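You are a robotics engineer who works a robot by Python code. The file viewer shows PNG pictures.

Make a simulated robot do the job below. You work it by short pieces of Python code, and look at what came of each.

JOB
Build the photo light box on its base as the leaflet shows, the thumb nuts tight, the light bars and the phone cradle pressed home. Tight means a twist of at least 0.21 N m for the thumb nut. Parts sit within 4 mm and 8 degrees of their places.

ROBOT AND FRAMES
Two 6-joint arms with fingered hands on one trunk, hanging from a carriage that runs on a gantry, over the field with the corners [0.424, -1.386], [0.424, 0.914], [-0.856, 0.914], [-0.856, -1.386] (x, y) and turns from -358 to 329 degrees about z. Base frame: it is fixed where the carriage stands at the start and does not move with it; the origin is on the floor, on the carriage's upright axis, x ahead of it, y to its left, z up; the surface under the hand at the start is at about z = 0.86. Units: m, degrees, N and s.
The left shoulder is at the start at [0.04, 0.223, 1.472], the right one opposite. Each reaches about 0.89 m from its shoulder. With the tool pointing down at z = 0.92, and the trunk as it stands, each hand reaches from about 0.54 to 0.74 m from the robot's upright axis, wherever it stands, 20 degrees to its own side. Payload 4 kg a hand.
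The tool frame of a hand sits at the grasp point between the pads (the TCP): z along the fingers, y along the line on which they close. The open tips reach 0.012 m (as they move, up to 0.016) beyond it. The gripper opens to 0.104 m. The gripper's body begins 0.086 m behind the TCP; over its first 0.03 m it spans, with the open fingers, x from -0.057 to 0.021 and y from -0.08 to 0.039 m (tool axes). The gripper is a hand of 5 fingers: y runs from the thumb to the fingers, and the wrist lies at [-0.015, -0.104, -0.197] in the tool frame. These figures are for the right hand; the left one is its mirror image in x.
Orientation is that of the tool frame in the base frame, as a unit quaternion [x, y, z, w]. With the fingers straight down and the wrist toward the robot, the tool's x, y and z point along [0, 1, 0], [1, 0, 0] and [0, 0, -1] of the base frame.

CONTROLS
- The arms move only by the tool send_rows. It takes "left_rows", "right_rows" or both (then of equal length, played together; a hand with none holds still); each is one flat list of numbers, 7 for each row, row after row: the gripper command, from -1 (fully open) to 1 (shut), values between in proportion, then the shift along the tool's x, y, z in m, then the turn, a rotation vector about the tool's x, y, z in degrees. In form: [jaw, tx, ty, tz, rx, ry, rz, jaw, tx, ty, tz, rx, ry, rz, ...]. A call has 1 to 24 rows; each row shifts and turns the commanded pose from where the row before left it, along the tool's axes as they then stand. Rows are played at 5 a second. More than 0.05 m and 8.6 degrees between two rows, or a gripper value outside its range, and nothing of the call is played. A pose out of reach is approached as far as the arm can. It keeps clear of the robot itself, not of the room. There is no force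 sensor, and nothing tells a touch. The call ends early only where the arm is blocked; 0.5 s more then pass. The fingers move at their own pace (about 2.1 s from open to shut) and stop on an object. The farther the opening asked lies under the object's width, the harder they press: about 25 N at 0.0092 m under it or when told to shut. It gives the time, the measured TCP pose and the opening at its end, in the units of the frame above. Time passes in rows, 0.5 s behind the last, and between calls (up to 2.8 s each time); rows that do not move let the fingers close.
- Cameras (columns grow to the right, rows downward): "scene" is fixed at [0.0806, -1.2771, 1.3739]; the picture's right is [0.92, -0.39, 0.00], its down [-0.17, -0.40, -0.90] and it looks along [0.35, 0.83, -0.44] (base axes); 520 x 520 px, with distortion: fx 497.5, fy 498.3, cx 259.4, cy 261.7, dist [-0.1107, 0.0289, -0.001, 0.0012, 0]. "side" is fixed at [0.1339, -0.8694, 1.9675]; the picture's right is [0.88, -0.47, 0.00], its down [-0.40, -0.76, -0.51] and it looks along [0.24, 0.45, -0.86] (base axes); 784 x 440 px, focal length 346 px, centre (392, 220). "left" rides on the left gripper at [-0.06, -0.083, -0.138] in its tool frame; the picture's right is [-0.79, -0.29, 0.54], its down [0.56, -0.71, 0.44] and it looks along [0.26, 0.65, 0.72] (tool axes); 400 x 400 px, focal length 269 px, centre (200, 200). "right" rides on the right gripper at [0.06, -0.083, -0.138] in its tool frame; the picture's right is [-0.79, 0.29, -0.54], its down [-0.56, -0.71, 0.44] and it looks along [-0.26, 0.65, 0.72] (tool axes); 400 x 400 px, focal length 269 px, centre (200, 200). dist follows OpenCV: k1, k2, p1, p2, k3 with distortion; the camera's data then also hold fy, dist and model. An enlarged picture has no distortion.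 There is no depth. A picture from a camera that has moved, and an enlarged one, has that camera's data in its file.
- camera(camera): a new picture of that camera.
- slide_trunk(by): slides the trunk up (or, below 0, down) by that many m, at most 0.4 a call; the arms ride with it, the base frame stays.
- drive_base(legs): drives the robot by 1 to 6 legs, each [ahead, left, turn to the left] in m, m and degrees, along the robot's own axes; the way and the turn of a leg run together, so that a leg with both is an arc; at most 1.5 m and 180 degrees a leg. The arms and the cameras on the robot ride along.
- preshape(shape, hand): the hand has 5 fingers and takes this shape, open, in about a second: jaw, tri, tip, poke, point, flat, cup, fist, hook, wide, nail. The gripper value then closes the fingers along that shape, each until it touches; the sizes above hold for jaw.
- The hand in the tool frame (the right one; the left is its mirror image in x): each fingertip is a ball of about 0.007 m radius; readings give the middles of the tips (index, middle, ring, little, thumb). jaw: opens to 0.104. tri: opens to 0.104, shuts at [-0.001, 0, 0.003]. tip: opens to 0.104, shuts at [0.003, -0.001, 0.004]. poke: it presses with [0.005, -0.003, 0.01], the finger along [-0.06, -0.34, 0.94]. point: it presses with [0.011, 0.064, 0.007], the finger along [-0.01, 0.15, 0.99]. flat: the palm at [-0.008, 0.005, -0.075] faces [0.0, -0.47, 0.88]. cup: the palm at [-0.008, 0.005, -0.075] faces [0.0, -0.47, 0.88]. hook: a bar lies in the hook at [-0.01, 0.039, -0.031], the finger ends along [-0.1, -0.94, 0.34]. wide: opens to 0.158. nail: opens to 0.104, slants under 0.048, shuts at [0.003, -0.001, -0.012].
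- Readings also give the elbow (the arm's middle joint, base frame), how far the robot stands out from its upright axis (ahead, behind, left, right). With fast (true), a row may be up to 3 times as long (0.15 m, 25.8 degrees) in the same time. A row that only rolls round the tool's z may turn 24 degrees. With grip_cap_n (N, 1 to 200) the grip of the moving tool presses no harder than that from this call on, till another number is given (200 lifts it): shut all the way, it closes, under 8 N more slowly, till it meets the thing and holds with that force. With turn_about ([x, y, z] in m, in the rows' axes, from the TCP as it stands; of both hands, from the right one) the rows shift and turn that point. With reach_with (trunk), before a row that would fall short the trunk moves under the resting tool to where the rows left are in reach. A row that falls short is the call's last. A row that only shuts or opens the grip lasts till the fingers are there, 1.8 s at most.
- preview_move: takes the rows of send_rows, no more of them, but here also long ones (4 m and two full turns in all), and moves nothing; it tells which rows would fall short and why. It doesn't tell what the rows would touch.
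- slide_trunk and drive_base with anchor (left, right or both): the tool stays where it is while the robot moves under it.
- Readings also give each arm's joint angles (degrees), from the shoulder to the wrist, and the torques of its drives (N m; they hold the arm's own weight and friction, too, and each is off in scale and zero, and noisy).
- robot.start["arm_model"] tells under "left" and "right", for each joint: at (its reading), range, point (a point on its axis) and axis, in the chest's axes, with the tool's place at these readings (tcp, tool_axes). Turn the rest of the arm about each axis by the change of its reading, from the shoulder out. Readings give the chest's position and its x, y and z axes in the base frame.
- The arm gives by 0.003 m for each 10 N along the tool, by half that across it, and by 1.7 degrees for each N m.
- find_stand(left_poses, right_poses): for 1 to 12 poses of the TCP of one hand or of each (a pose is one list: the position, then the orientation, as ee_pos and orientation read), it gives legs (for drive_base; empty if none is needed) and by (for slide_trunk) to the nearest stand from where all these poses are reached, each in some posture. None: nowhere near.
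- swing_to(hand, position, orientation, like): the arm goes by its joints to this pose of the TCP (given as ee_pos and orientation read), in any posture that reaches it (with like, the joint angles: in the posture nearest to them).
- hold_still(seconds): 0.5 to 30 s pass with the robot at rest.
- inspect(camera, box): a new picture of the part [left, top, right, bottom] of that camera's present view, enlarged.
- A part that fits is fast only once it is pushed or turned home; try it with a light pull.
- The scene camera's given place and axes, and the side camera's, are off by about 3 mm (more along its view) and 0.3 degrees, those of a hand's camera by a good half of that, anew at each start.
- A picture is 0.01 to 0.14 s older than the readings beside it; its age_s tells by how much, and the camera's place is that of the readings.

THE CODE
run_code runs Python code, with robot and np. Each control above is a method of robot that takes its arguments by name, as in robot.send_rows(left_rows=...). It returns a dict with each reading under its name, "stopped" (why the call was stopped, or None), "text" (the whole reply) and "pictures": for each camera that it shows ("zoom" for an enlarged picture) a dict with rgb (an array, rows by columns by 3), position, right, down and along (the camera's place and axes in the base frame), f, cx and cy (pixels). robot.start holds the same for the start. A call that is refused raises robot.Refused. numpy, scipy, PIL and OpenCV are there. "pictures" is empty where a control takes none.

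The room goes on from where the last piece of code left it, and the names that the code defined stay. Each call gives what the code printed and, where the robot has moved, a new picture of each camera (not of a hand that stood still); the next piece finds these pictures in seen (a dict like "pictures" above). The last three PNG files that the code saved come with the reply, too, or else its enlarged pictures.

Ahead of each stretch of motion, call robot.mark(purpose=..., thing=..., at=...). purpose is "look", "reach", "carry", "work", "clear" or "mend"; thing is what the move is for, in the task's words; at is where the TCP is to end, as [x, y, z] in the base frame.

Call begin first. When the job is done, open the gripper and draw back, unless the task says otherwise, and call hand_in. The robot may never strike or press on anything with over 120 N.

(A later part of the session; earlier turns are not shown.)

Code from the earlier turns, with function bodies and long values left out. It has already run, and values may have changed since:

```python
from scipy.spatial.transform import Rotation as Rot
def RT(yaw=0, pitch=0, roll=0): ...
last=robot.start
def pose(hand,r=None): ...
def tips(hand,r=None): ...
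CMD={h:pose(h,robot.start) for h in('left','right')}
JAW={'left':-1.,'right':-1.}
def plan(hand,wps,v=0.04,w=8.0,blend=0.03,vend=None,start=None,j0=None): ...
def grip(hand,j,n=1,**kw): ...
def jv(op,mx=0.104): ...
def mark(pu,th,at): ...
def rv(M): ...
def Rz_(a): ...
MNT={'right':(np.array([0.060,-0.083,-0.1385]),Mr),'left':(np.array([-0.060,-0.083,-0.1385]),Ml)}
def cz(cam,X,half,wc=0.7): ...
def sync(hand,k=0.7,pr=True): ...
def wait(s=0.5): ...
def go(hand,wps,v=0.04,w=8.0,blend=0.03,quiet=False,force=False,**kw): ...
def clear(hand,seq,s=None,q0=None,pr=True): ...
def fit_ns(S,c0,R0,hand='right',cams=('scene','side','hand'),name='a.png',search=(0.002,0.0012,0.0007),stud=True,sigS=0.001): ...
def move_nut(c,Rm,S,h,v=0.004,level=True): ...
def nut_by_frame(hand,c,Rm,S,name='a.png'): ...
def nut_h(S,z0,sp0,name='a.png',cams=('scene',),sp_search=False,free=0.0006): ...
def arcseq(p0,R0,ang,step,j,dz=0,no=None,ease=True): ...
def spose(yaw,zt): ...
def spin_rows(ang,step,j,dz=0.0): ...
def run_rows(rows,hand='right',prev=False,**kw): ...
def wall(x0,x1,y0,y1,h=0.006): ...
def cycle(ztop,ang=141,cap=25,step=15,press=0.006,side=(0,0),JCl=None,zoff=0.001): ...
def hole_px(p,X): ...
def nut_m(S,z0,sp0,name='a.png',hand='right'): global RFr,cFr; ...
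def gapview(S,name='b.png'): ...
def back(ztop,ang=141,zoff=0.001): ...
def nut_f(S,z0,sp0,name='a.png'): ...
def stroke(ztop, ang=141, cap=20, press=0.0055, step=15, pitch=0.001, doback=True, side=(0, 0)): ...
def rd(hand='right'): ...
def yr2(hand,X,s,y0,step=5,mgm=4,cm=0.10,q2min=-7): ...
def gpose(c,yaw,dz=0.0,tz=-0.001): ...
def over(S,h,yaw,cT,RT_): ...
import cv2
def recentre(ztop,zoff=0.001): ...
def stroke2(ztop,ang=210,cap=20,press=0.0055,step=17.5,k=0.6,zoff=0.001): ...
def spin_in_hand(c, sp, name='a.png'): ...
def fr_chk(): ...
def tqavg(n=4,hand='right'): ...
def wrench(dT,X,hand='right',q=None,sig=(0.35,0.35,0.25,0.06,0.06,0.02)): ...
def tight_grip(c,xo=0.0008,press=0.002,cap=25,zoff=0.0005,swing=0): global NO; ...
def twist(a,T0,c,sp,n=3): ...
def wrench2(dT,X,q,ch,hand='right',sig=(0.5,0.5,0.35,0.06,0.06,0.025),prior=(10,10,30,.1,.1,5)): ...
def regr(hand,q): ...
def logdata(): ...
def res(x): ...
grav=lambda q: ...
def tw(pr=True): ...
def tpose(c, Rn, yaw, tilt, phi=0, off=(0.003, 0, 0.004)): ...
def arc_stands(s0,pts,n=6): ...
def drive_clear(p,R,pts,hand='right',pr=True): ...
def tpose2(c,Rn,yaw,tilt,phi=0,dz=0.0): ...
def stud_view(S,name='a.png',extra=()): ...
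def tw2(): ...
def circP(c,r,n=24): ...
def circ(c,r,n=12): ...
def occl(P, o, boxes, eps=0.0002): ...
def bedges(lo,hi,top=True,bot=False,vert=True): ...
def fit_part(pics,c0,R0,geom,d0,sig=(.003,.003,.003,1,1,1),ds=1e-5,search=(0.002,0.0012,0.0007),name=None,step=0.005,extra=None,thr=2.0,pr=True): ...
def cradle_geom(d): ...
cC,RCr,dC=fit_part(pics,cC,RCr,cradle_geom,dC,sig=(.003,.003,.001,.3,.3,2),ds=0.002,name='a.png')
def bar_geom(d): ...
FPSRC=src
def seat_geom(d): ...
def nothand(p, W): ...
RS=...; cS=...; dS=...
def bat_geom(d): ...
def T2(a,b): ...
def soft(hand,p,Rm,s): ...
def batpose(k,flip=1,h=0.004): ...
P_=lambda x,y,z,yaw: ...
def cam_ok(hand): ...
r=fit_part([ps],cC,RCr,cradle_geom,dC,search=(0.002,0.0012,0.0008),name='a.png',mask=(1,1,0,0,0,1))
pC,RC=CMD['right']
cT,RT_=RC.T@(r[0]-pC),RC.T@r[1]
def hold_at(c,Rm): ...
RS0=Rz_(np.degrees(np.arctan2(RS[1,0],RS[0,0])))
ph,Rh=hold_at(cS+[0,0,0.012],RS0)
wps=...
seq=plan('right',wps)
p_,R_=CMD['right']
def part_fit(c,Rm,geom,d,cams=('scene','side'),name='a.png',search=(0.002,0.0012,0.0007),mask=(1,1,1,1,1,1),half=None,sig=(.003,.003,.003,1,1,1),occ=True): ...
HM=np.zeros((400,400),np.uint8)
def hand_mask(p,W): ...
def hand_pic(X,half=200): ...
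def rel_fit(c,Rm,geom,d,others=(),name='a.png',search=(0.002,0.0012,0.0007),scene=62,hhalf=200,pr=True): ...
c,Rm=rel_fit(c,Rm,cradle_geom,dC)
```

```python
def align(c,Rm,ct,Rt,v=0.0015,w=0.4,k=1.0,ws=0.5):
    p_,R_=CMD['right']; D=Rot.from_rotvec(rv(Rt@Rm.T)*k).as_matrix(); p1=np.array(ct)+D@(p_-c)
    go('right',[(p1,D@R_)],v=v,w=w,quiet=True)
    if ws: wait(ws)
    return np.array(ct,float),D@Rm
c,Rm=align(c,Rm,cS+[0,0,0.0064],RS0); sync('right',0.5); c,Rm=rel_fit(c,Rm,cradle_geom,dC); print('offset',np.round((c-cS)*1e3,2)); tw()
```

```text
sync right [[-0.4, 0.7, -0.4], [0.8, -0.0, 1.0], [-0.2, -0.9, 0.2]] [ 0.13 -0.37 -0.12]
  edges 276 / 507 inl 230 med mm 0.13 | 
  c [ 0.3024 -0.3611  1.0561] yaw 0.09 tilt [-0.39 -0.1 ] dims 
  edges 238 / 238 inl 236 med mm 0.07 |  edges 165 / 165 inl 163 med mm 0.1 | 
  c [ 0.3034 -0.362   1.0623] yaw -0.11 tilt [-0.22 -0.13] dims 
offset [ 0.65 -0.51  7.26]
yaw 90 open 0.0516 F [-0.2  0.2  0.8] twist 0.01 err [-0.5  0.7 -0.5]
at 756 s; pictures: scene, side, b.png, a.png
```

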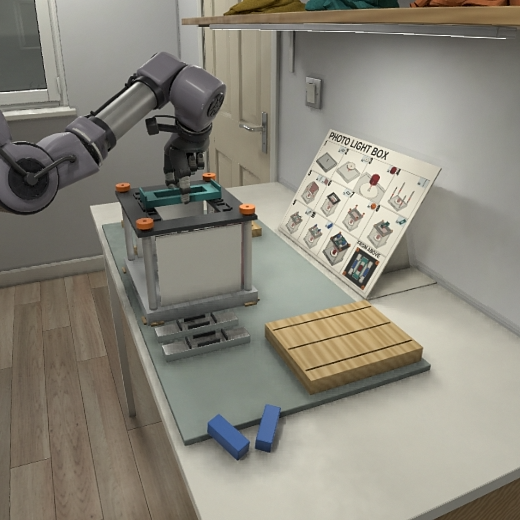

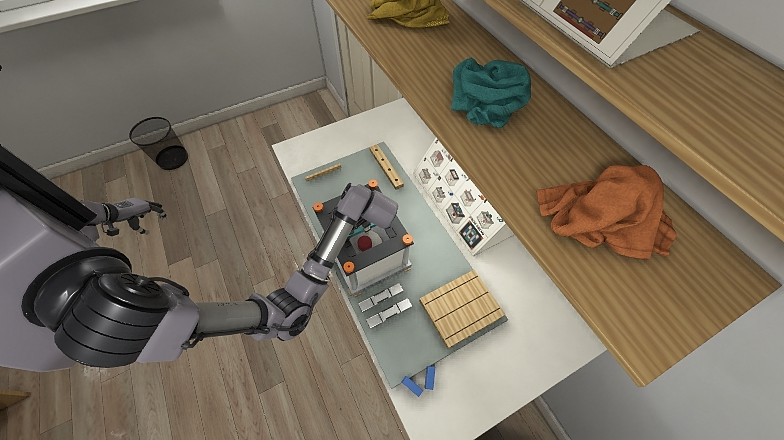

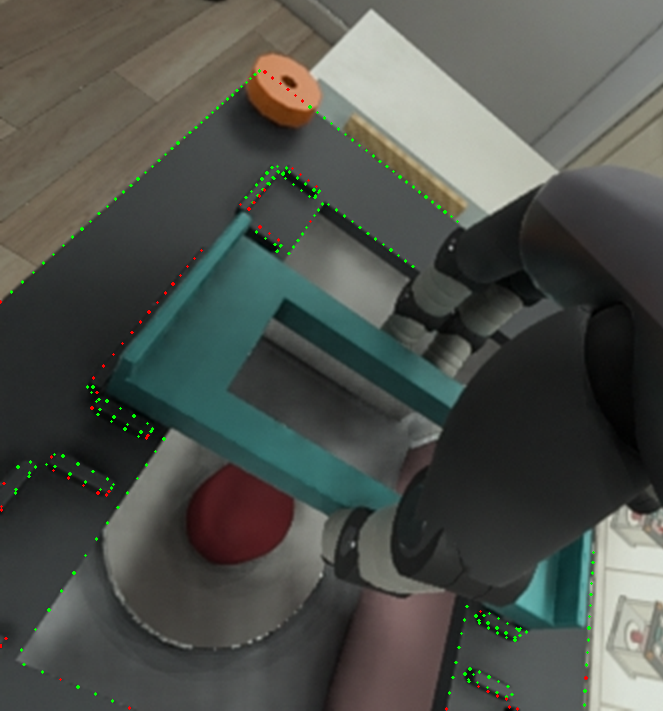

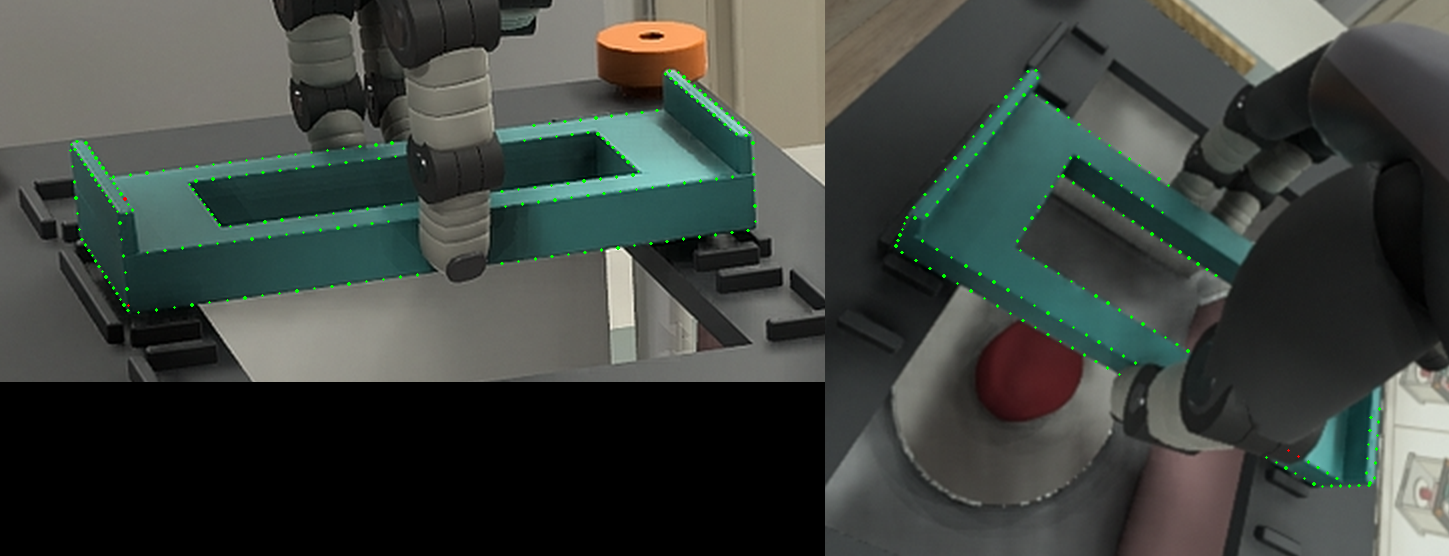

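```python
p_,R_=CMD['right']; d=np.array([-0.0007,0.0004,-0.0078])
go('right',[(p_+[-0.0007,0.0004,-0.0012],R_,JAW['right'],0.001),(p_+d,R_,JAW['right'],0.002)],blend=0.0005,quiet=True); wait(0.5); tw()
c,Rm=rel_fit(c+d*[1,1,0.85],Rm,cradle_geom,dC); print('offset',np.round((c-cS)*1e3,2))
```

```text
yaw 90 open 0.0495 F [-0.3 -0.6  0.6] twist -0.01 err [-0.7  0.   0.7]
  edges 285 / 517 inl 243 med mm 0.11 | 
  c [ 0.3029 -0.3612  1.0556] yaw 0.06 tilt [-0.1   0.11] dims 
  edges 232 / 236 inl 215 med mm 0.07 |  edges 164 / 165 inl 163 med mm 0.12 | 
  c [ 0.3023 -0.3615  1.0552] yaw 0.3 tilt [0.05 0.03] dims 
offset [-0.37 -0.06  0.17]
at 758 s; pictures: scene, right, side, b.png, a.png
```

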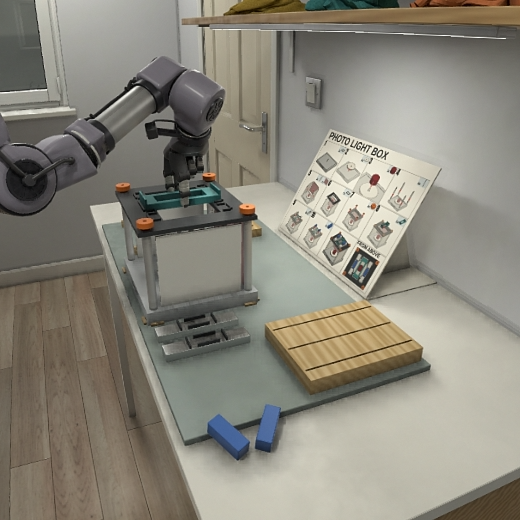

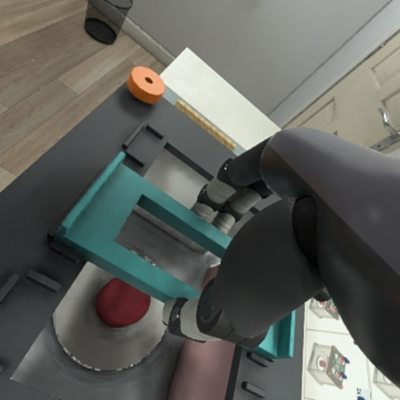

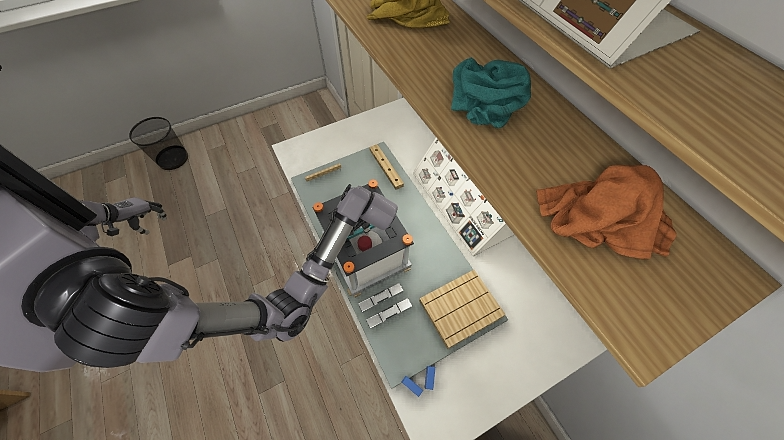

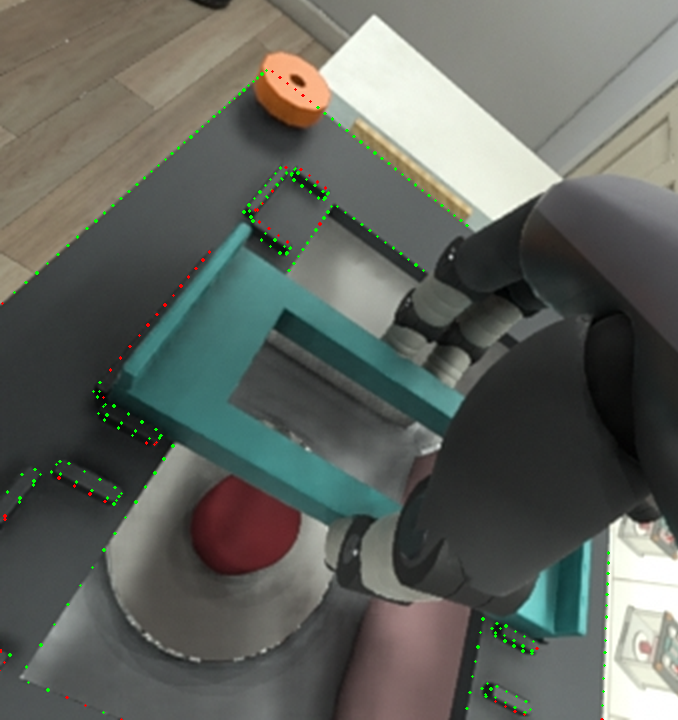

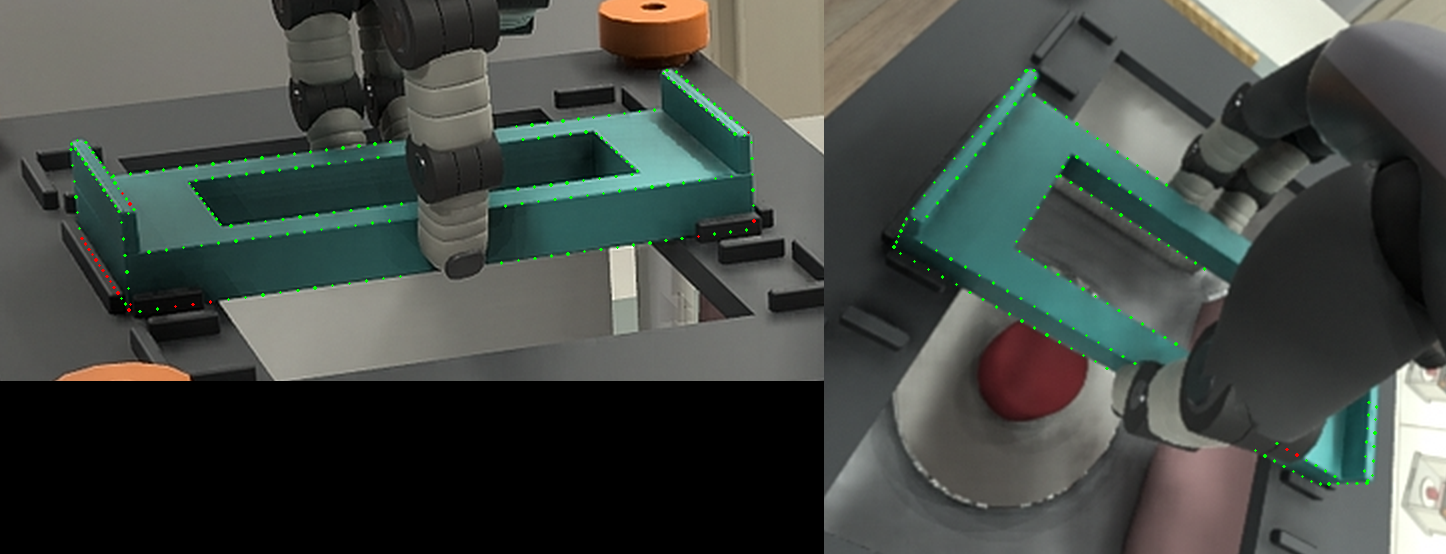

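```python
mark('work','phone cradle',CMD['right'][0]-[0,0,0.002])
p_,R_=CMD['right']; JF=jv(0.042)
go('right',[(p_-[0,0,0.008],R_,JF,0.003)],quiet=True,grip_cap_n=25); tw(); print(last['right_fingertips'])
ps=cz('scene',c+[0,0,0.008],62); fit_part([ps],c,Rm,cradle_geom,dC,mask=(1,0,1,1,1,0),extra=nothand)
pz=pose('right')[0][2]
go('right',[(np.array([p_[0],p_[1],p_[2]+0.003]),R_,JF,0.004)],quiet=True); wait(0.5); tw(); print(last['right_fingertips'],pose('right')[0],pz)
ps=cz('scene',c+[0,0,0.008],75); r=fit_part([ps],c+[0,0,0.001],Rm,cradle_geom,dC,mask=(1,0,1,1,1,0),extra=nothand,name='a.png')
r=fit_part([ps],cS,RS,seat_geom,dS,mask=(1,0,1,1,1,0),extra=lambda p,W:nothand(p,W)&~occl((W-c)@Rm,Rm.T@(p['position']-c),cradle_geom(dC)[1],eps=-0.002),name='b.png')
```

```text
yaw 90 open 0.0476 F [  2.9   0.8 -13.6] twist 0.02 err [-0.5  1.   8.3]
[[0.0082, 0.0311, 0.0043], [-0.0103, 0.0308, 0.0026], [-0.0269, -0.0039, -0.0663], [-0.0435, -0.0072, -0.0709], [0.0001, -0.0334, 0.0031]]
  edges 193 / 194 inl 190 med mm 0.07 | 
  c [ 0.3029 -0.3615  1.0553] yaw 0.3 tilt [ 0.07 -0.1 ] dims 
yaw 90 open 0.0477 F [-1.1 -0.8  7. ] twist -0.07 err [ 0.   1.6 -1.7]
[[0.0078, 0.0326, 0.0035], [-0.0104, 0.0326, 0.0044], [-0.0269, -0.0039, -0.0663], [-0.0435, -0.0072, -0.0709], [-0.001, -0.0315, 0.0024]] [ 0.3012 -0.3596  1.0687] 1.0677
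  edges 193 / 196 inl 188 med mm 0.08 | 
  c [ 0.3025 -0.3615  1.0554] yaw 0.3 tilt [-0.01 -0.05] dims 
  edges 431 / 453 inl 403 med mm 0.07 | 
  c [ 0.3025 -0.3615  1.055 ] yaw 0.02 tilt [-0.1   0.03] dims
at 761 s; pictures: scene, side, a.png, b.png
```

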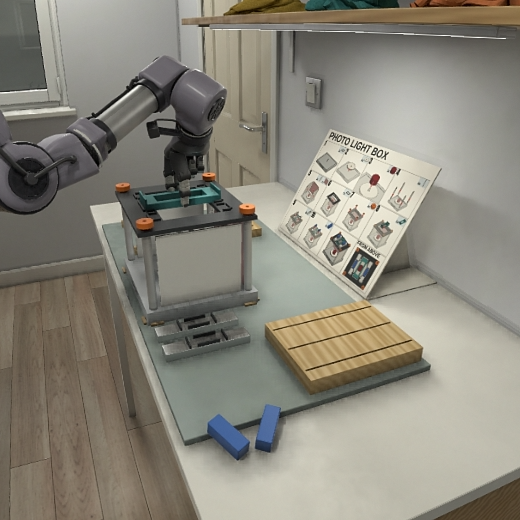

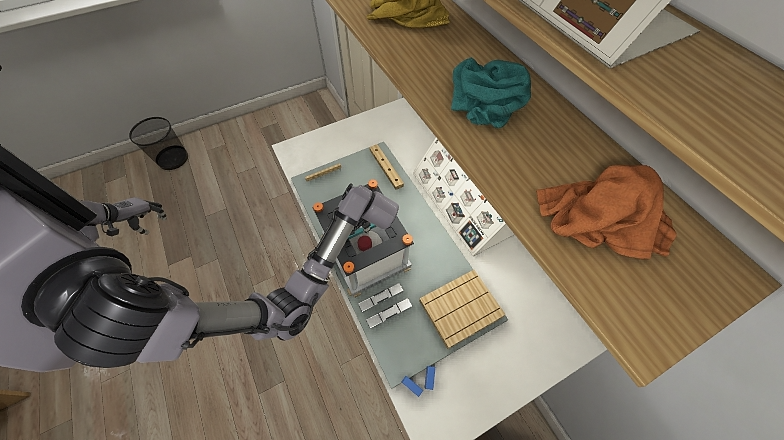

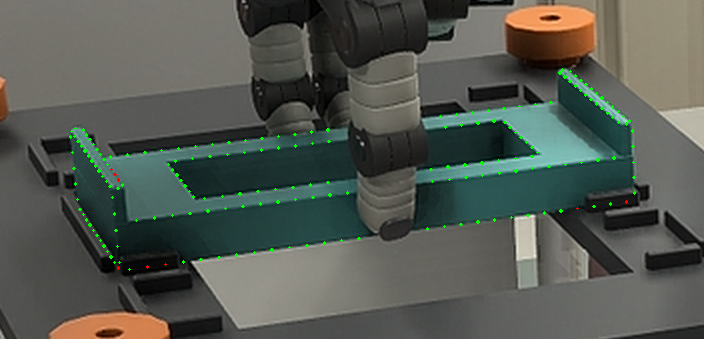

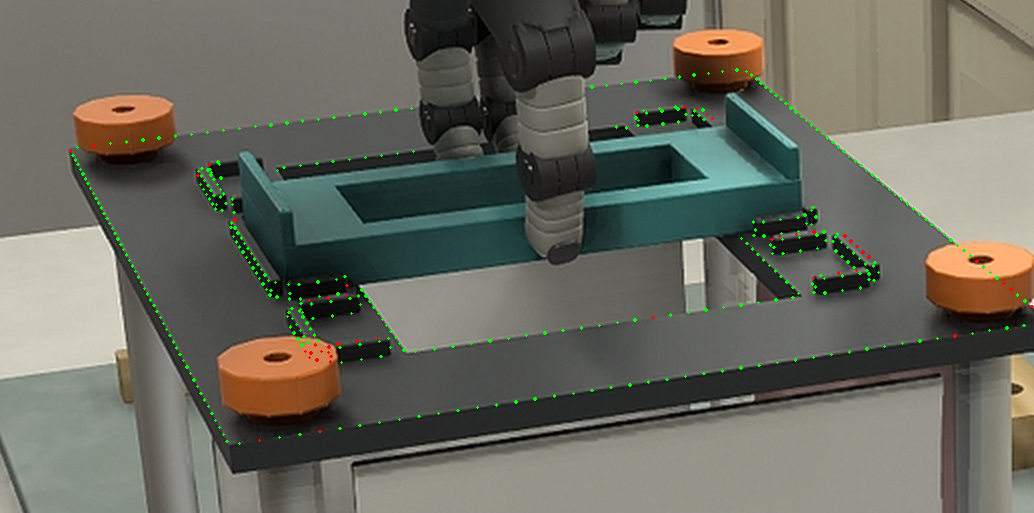

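```python
cCr,RCr2=r[0]*0+c,Rm; OTH=[(c.copy(),Rm.copy(),cradle_geom(dC)[1])]
p_,R_=CMD['right']; mark('clear','phone cradle',p_+[0,0,0.045])
go('right',[(p_-[0,0,0.002],R_,JF)],v=0.003,quiet=True); grip('right',jv(0.068),1,quiet=True,grip_cap_n=200); sync('right',0.8)
dB=np.array([0.0746,0.0146,0.0152,0.0306,0.0116,0.003,0.0056,0.0142,0.020])
cb=np.array([0.2727,-0.5990,0.8715]); Rg=RT(89.9); pg=cb+[0,0.0004,0.012+0.0036]
mark('reach','light bar',pg); p_,R_=CMD['right']
wps=[(p_+[0,0,0.045],R_,jv(0.068),0.02),(np.array([0.28,-0.57,1.11]),Rg,jv(0.05)),(pg+[0,-0.003,0.10],Rg,jv(0.04)),(pg+[0,0,0.028],Rg,jv(0.039),0.02)]
clear('right',plan('right',wps)[2:],q0=np.array(last['right_joint angles']))
go('right',wps); wait(0.5); sync('right',0.8); print(last['right_fingertips'])
f=hand_pic(cb,190); r=fit_part([f],cb,Rz_(-0.1),bar_geom,dB,search=(0.003,0.0015,0.0008),name='a.png',mask=(1,1,0,0,0,1),extra=hand_mask,step=0.004)
cS,RS,_=fit_part([cz('side',cS,48,0.6),cz('scene',cS,80,0.6)],cS,RS,seat_geom,dS,mask=(1,1,0,0,0,1),extra=lambda p,W:nothand(p,W)&~occl((W-c)@Rm,Rm.T@(p['position']-c),cradle_geom(dC)[1],eps=-0.002))
c,Rm=part_fit(c,Rm,cradle_geom,dC,name='b.png'); OTH=[(c.copy(),Rm.copy(),cradle_geom(dC)[1])]; print(np.round((c-cS)*1e3,2))
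```

```text
sync right [[-0.5, 0.5, -0.1], [0.3, 1.2, 1.8], [0.8, -0.2, 1.1]] [-0.05  0.39  0.39]
  clear {'box': (58, 'kn'), 'rack': (80, 'kn'), 'table': (73, 'kn')} mg 16 cond 0.2 e 0.0 q [  0  37  79  74 -69 -78]
verify right rows 15 margin 15.6 err 0.0 min|q6| 68 max step 11 end q [ -0.  37.   0.  79.  74. -69. -78.]
right pos [ 0.2719 -0.5983  0.9146] err mm [-0.8  0.3 -0.5] rot err [ 0.23  0.11 -0.13] open 0.0401 | stop None t 766.3
  q [-0.3, 36.7, 0.0, 78.8, 73.9, -69.3, -77.4] tq [7.84, 11.38, 0.25, 6.11, -0.09, 0.19, 0.06] chest [-0.2782, -0.4091, 1.4992]
sync right [[-0.8, 0.2, -0.5], [1.1, -0.1, 1.1], [1.2, -1.5, 1.0]] [ 0.12  0.03 -0.17]
[[0.0078, 0.0254, 0.0039], [-0.0103, 0.0267, 0.0045], [-0.0256, -0.0069, -0.0553], [-0.042, -0.0097, -0.0615], [0.0003, -0.0269, 0.0034]]
  edges 159 / 163 inl 149 med mm 0.16 | 
  c [ 0.2736 -0.5976  0.8715] yaw 0.6 tilt [0. 0.] dims 
  edges 519 / 549 inl 461 med mm 0.12 |  edges 91 / 133 inl 85 med mm 0.16 | 
  c [ 0.3027 -0.3613  1.055 ] yaw 0.04 tilt [-0.    0.02] dims 
  edges 30 / 99 inl 28 med mm 0.11 |  edges 247 / 247 inl 245 med mm 0.04 | 
  c [ 0.3029 -0.361   1.0548] yaw 0.37 tilt [ 0.01 -0.09] dims 
[ 0.16  0.36 -0.18]
at 767 s; pictures: scene, right, side, a.png, b.png
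```

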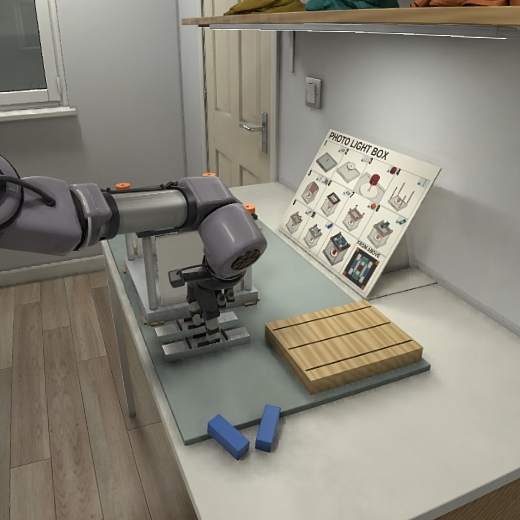

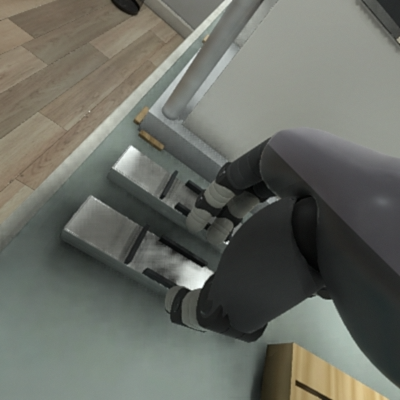

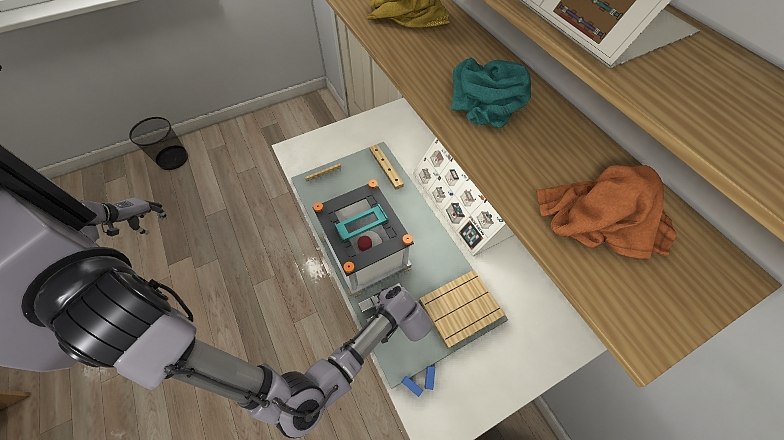

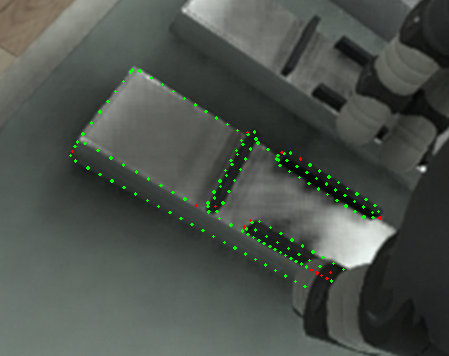

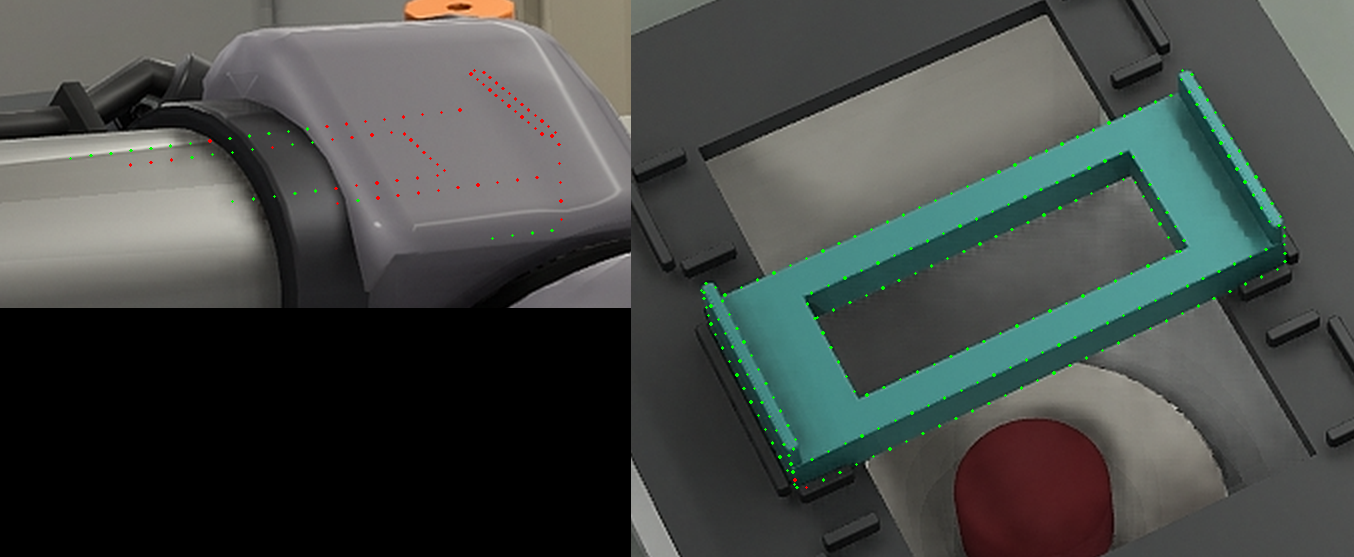

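```python
pg=np.array([0.2732,-0.5982,0.8873])
go('right',[(pg+[0,0,0.010],Rg,jv(0.039),0.01),(pg,Rg,jv(0.038),0.004)],quiet=True); tw()
grip('right',jv(0.019),2,grip_cap_n=16); print(np.round(tips('right'),4)); tw(); sync('right',0.6)
ps=cz('scene',cb+[0,0,0.01],58); f=hand_pic(cb,170)
r=fit_part([ps],cb,Rz_(-0.1),bar_geom,dB,name='a.png',mask=(1,1,0,0,0,1),extra=nothand,step=0.004)
r2=fit_part([f],cb,Rz_(-0.1),bar_geom,dB,name='b.png',mask=(1,1,0,0,0,1),extra=hand_mask,step=0.004)
```

```text
yaw 90 open 0.0376 F [  4.3  -0.5 -17.4] twist 0.32 err [0.3 0.5 5.9]
right pos [ 0.2733 -0.5974  0.8861] err mm [ 0.1  0.8 -1.2] rot err [ 0.11 -0.23 -0.13] open 0.0268 | stop None t 770.0
  q [2.5, 33.6, 0.0, 71.8, 72.1, -68.4, -82.7] tq [9.15, 10.25, 0.35, 5.65, -0.04, 0.07, 0.0] chest [-0.2792, -0.4098, 1.4985]
[[ 0.2663 -0.5769  0.8821]
 [ 0.2835 -0.5772  0.8833]
 [ 0.2991 -0.6051  0.9489]
 [ 0.3146 -0.6076  0.9533]
 [ 0.2724 -0.6175  0.8826]]
yaw 90 open 0.0268 F [ 0.3  0.4 -0.9] twist -0.02 err [ 0.1  0.8 -1.2]
sync right [[0.1, 0.8, -1.2], [-0.2, -0.8, -0.3], [0.7, -1.2, 0.2]] [-0.01 -0.27 -0.11]
  edges 183 / 193 inl 168 med mm 0.17 | 
  c [ 0.2731 -0.5971  0.8715] yaw 0.96 tilt [0. 0.] dims 
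  edges 145 / 150 inl 127 med mm 0.18 | 
  c [ 0.2734 -0.5967  0.8715] yaw 1.27 tilt [0. 0.] dims
at 770 s; pictures: scene, right, side, a.png, b.png
```

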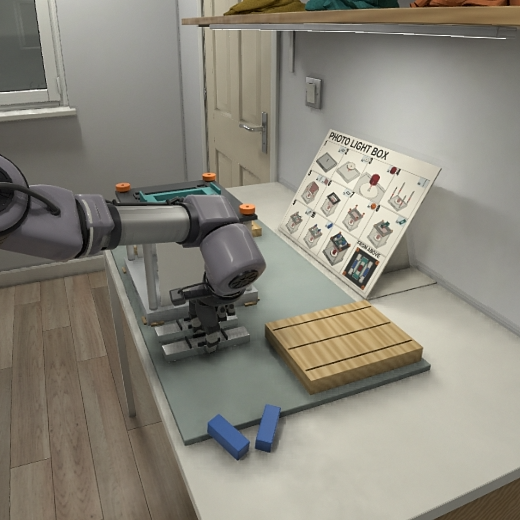

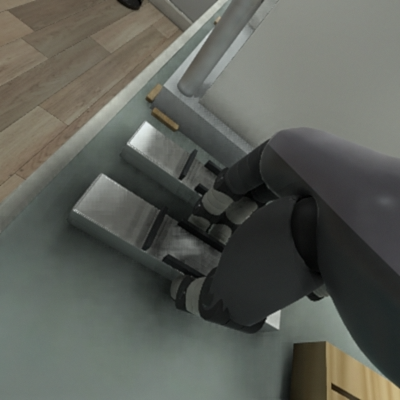

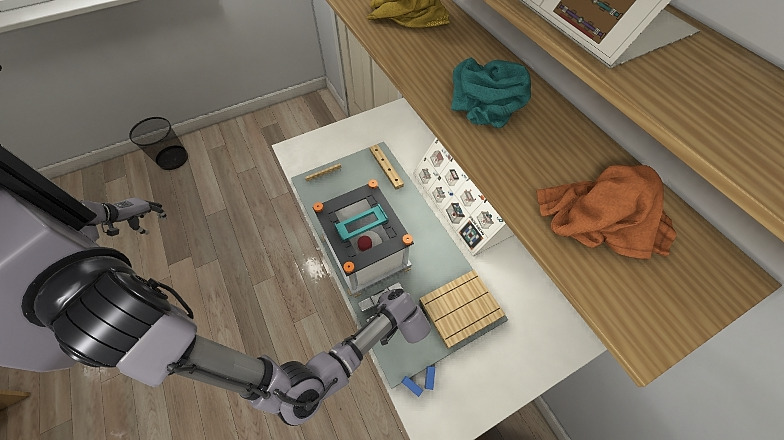

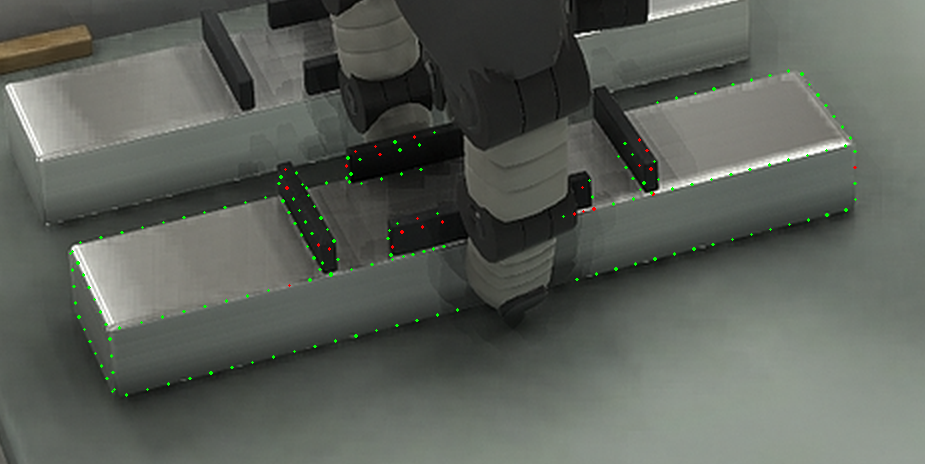

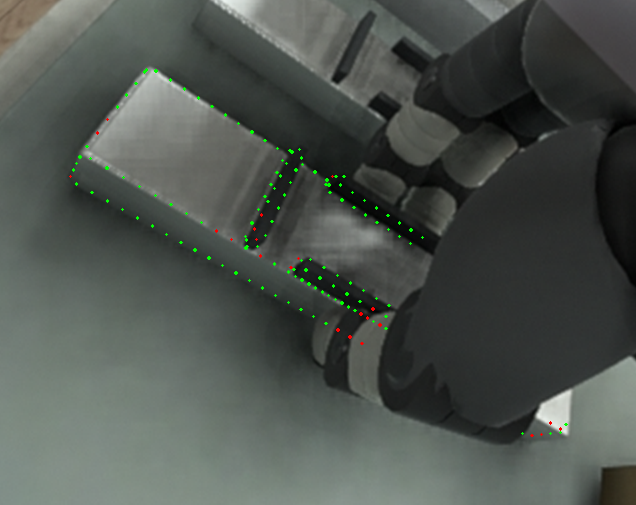

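```python
pC,RC=CMD['right']; cg=(r[0]+r2[0])/2; cT,RT_=RC.T@(cg-pC),RC.T@Rz_(1.1); print(cT)
RS0=Rz_(np.degrees(np.arctan2(RS[1,0],RS[0,0]))); seatF=cS+RS0@[0,0.0659,0]; seatN=cS+RS0@[0,-0.0659,0]
ph,Rh=hold_at(seatF+[0,0,0.012],RS0)
wps=[(pC+[0,0,0.03],RC,JAW['right'],0.015),(np.array([0.29,-0.585,1.118]),Rh),(ph+[0,-0.005,0.036],Rh),(ph,Rh,JAW['right'],0.012)]
seq=plan('right',wps); clear('right',seq,q0=np.array(last['right_joint angles']))
mark('carry','light bar',ph-[0,0,0.012])
go('right',wps); wait(0.5); sync('right',0.7); p_,R_=CMD['right']
c,Rm=rel_fit(p_+R_@cT,R_@RT_,bar_geom,dB,others=OTH,search=(0.003,0.0015,0.0008),scene=55); print('offset',np.round((c-seatF)*1e3,2))
ca0=np.array([0.2729,-0.5398,0.8715]); ra=fit_part([cz('scene',ca0+[0,0,0.01],58),cz('side',ca0+[0,0,0.01],34)],ca0,Rz_(0),bar_geom,dB,name='c.png',mask=(1,1,0,0,0,1),step=0.004,search=(0.003,0.0015,0.0008))
```

```text
[0.0001 0.0015 0.0155]
  clear {'box': (30, 'kn'), 'rack': (67, 'kn'), 'table': (52, 'kn')} mg 15 cond 0.2 e 0.0 q [ 26   0  90  32 -94 -52]
verify right rows 18 margin 15.2 err 0.0 min|q6| 67 max step 11 end q [ 26.   0.   0.  90.  32. -94. -52.]
right pos [ 0.3026 -0.296   1.0832] err mm [-0.1  1.   0.7] rot err [ 0.12  0.05 -0.15] open 0.0252 | stop None t 774.0
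  q [26.2, 0.4, 0.0, 89.6, 31.9, -94.2, -51.5] tq [16.7, 0.18, 0.28, 8.11, -0.13, 0.51, -0.01] chest [-0.2793, -0.4098, 1.4985]
sync right [[-0.1, 0.9, 0.4], [-0.5, 1.0, 0.4], [1.2, 0.5, 0.2]] [ 0.18 -0.09 -0.09]
  edges 106 / 455 inl 92 med mm 0.07 | 
  c [ 0.3032 -0.3614  1.0558] yaw -0.02 tilt [-0.13  0.1 ] dims 
  edges 196 / 212 inl 133 med mm 0.27 |  edges 139 / 143 inl 122 med mm 0.2 | 
  c [ 0.3031 -0.2951  1.0674] yaw -0.39 tilt [-1.03  0.26] dims 
offset [ 0.42  0.34 12.4 ]
  edges 234 / 258 inl 148 med mm 0.29 |  edges 248 / 258 inl 207 med mm 0.2 | 
  c [ 0.2734 -0.5386  0.8715] yaw 0.58 tilt [0. 0.] dims
at 774 s; pictures: scene, right, side, b.png, a.png, c.png
```

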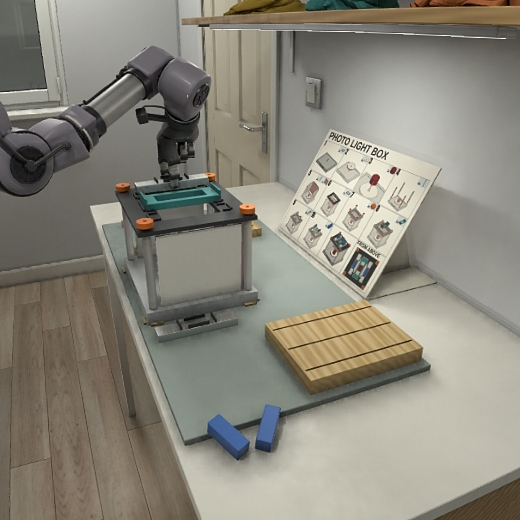

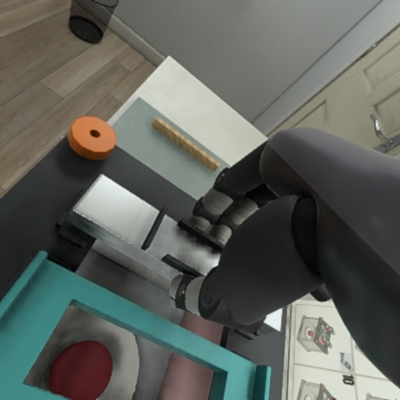

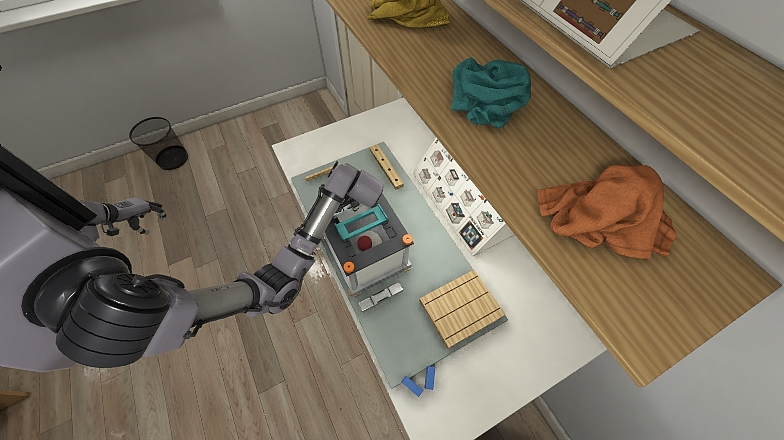

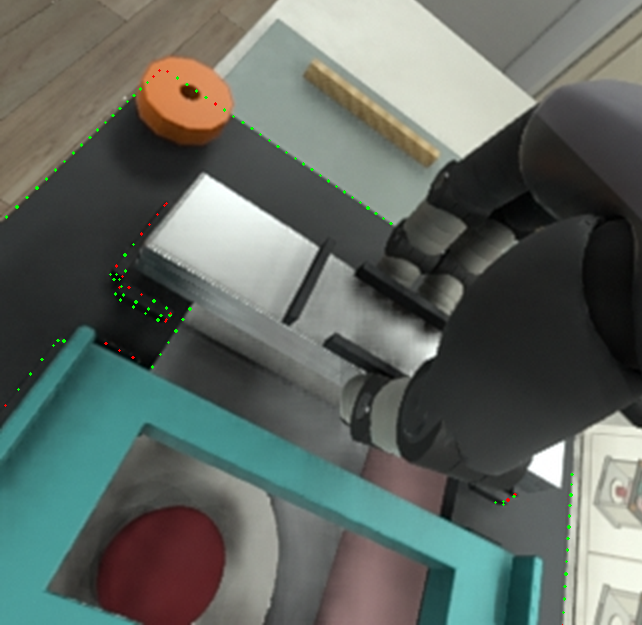

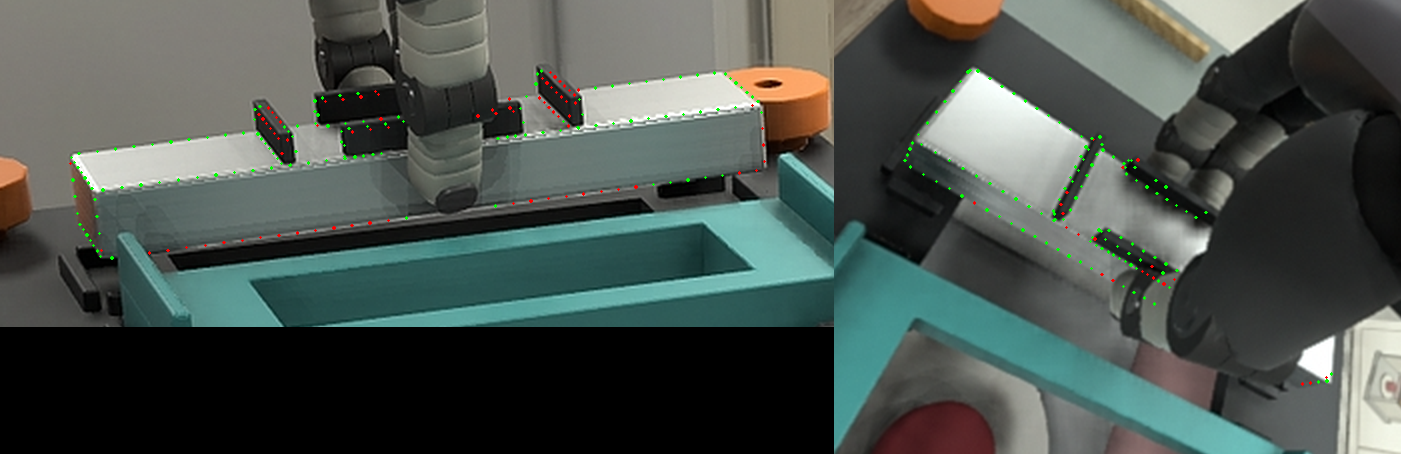

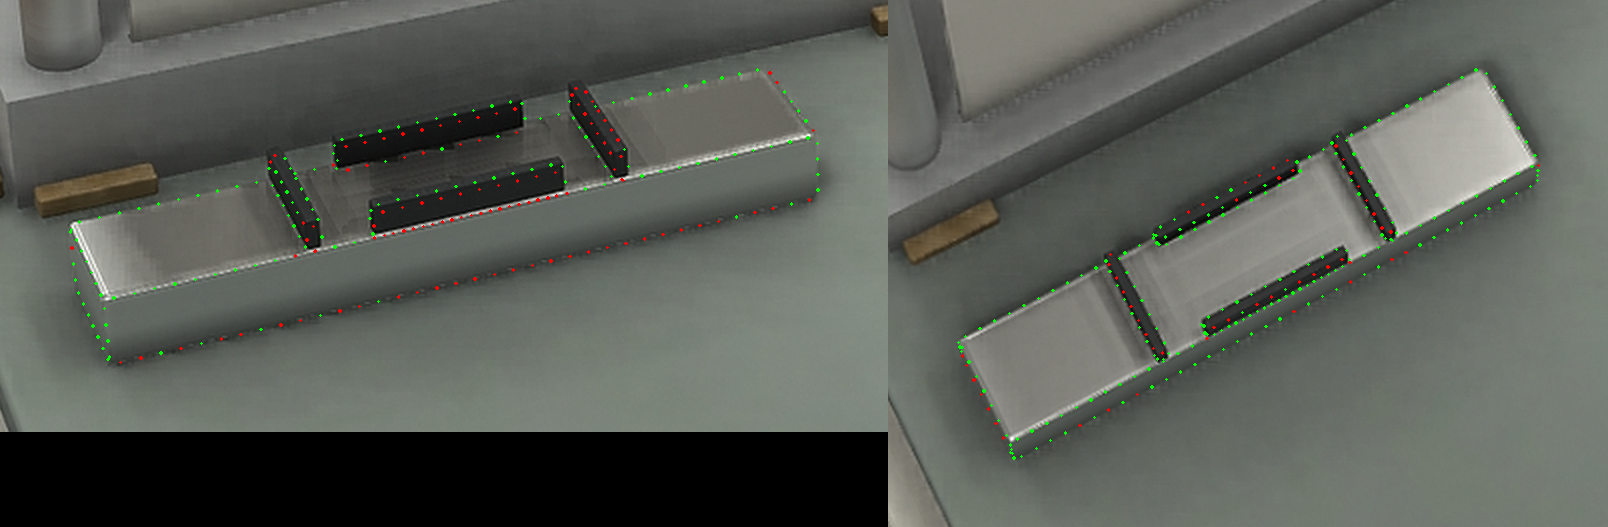

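```python
def internal(P,T,o,boxes):
    v=o-P; v/=np.linalg.norm(v,axis=1)[:,None]; n=np.cross(T,v); n/=np.linalg.norm(n,axis=1)[:,None]+1e-12; out=np.zeros(len(P),bool)
    for lo,hi in boxes:
        lo=np.array(lo);hi=np.array(hi); on=((np.abs(P-lo)<1e-6)|(np.abs(P-hi)<1e-6)).sum(1)>=2; on&=np.all((P>lo-1e-6)&(P<hi+1e-6),1); hit=[]
        for s in(-1,1):
            Q=P+s*n*2e-4
            with np.errstate(divide='ignore',invalid='ignore'): t0=(lo-Q)/v; t1=(hi-Q)/v
            hit.append(np.nanmin(np.maximum(t0,t1),1)>np.nanmax(np.minimum(t0,t1),1))
        out|=on&hit[0]&hit[1]
    return out
src=FPSRC.replace("P0,_=pts(d0)","P0,T0=pts(d0)").replace("        if extra is not None:","        if getattr(geom,'sil',None) is not None: v&=~internal(P0,T0,R0.T@(p['position']-c0),B0[geom.sil])\n        if extra is not None:")
exec(src); FPSRC2=src; bar_geom.sil=slice(0,None)
pics=[cz('scene',ca0+[0,0,0.01],58),cz('side',ca0+[0,0,0.01],34)]
for H,wh in((0.015,0.006),(0.016,0.006),(0.014,0.008)):
    ra=fit_part(pics,ra[0],Rz_(0.5),bar_geom,[0.0747,0.0147,H,0.0308,0.0118,0.003,wh,0.0145,0.020],ds=0.001,name='c.png',mask=(1,1,0,0,0,1),step=0.003,search=(0.002,0.0012,0.0008))
```

```text
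edges 226 / 229 inl 197 med mm 0.23 |  edges 222 / 234 inl 201 med mm 0.09 | 
  c [ 0.2734 -0.539   0.8715] yaw 0.53 tilt [0. 0.] dims [74.1  14.72 15.78 30.71 11.21  2.96  5.34 13.84 19.83]
  edges 226 / 229 inl 196 med mm 0.23 |  edges 222 / 234 inl 202 med mm 0.08 | 
  c [ 0.2734 -0.539   0.8715] yaw 0.53 tilt [0. 0.] dims [74.1  14.72 15.78 30.71 11.21  2.97  5.33 13.85 19.83]
  edges 232 / 235 inl 199 med mm 0.23 |  edges 230 / 242 inl 209 med mm 0.08 | 
  c [ 0.2734 -0.539   0.8715] yaw 0.53 tilt [0. 0.] dims [74.1  14.72 15.78 30.71 11.22  2.96  5.35 13.85 19.79]
at 774 s; pictures: c.png
```

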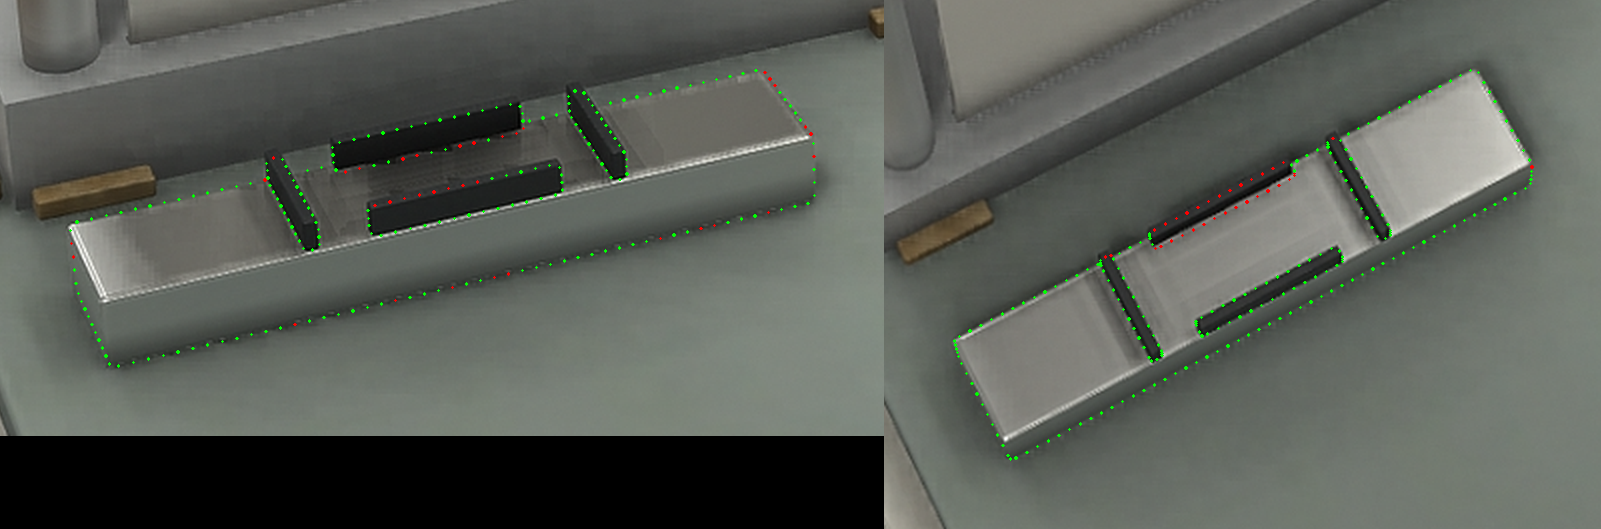

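```python
dB=np.array([0.0745,0.0147,0.0158,0.0310,0.0120,0.0028,0.0057,0.0143,0.0199])
ra=fit_part(pics,ra[0],Rz_(0.5),bar_geom,dB,name='c.png',mask=(1,1,1,0,0,1),step=0.003,search=(0.002,0.0012,0.0008))
c,Rm=rel_fit(c,Rm,bar_geom,dB,others=OTH,scene=55); print('offset',np.round((c-seatF)*1e3,2))
```

```text
edges 228 / 230 inl 185 med mm 0.2 |  edges 235 / 235 inl 205 med mm 0.15 | 
  c [ 0.2735 -0.5387  0.8708] yaw 0.53 tilt [0. 0.] dims 
  edges 106 / 455 inl 92 med mm 0.08 | 
  c [ 0.3031 -0.3614  1.0557] yaw -0.03 tilt [-0.14  0.09] dims 
  edges 136 / 138 inl 116 med mm 0.19 |  edges 94 / 97 inl 90 med mm 0.13 | 
  c [ 0.3034 -0.2955  1.067 ] yaw -0.69 tilt [-1.07  0.96] dims 
offset [ 0.72 -0.01 11.97]
at 774 s; pictures: c.png, b.png, a.png
```

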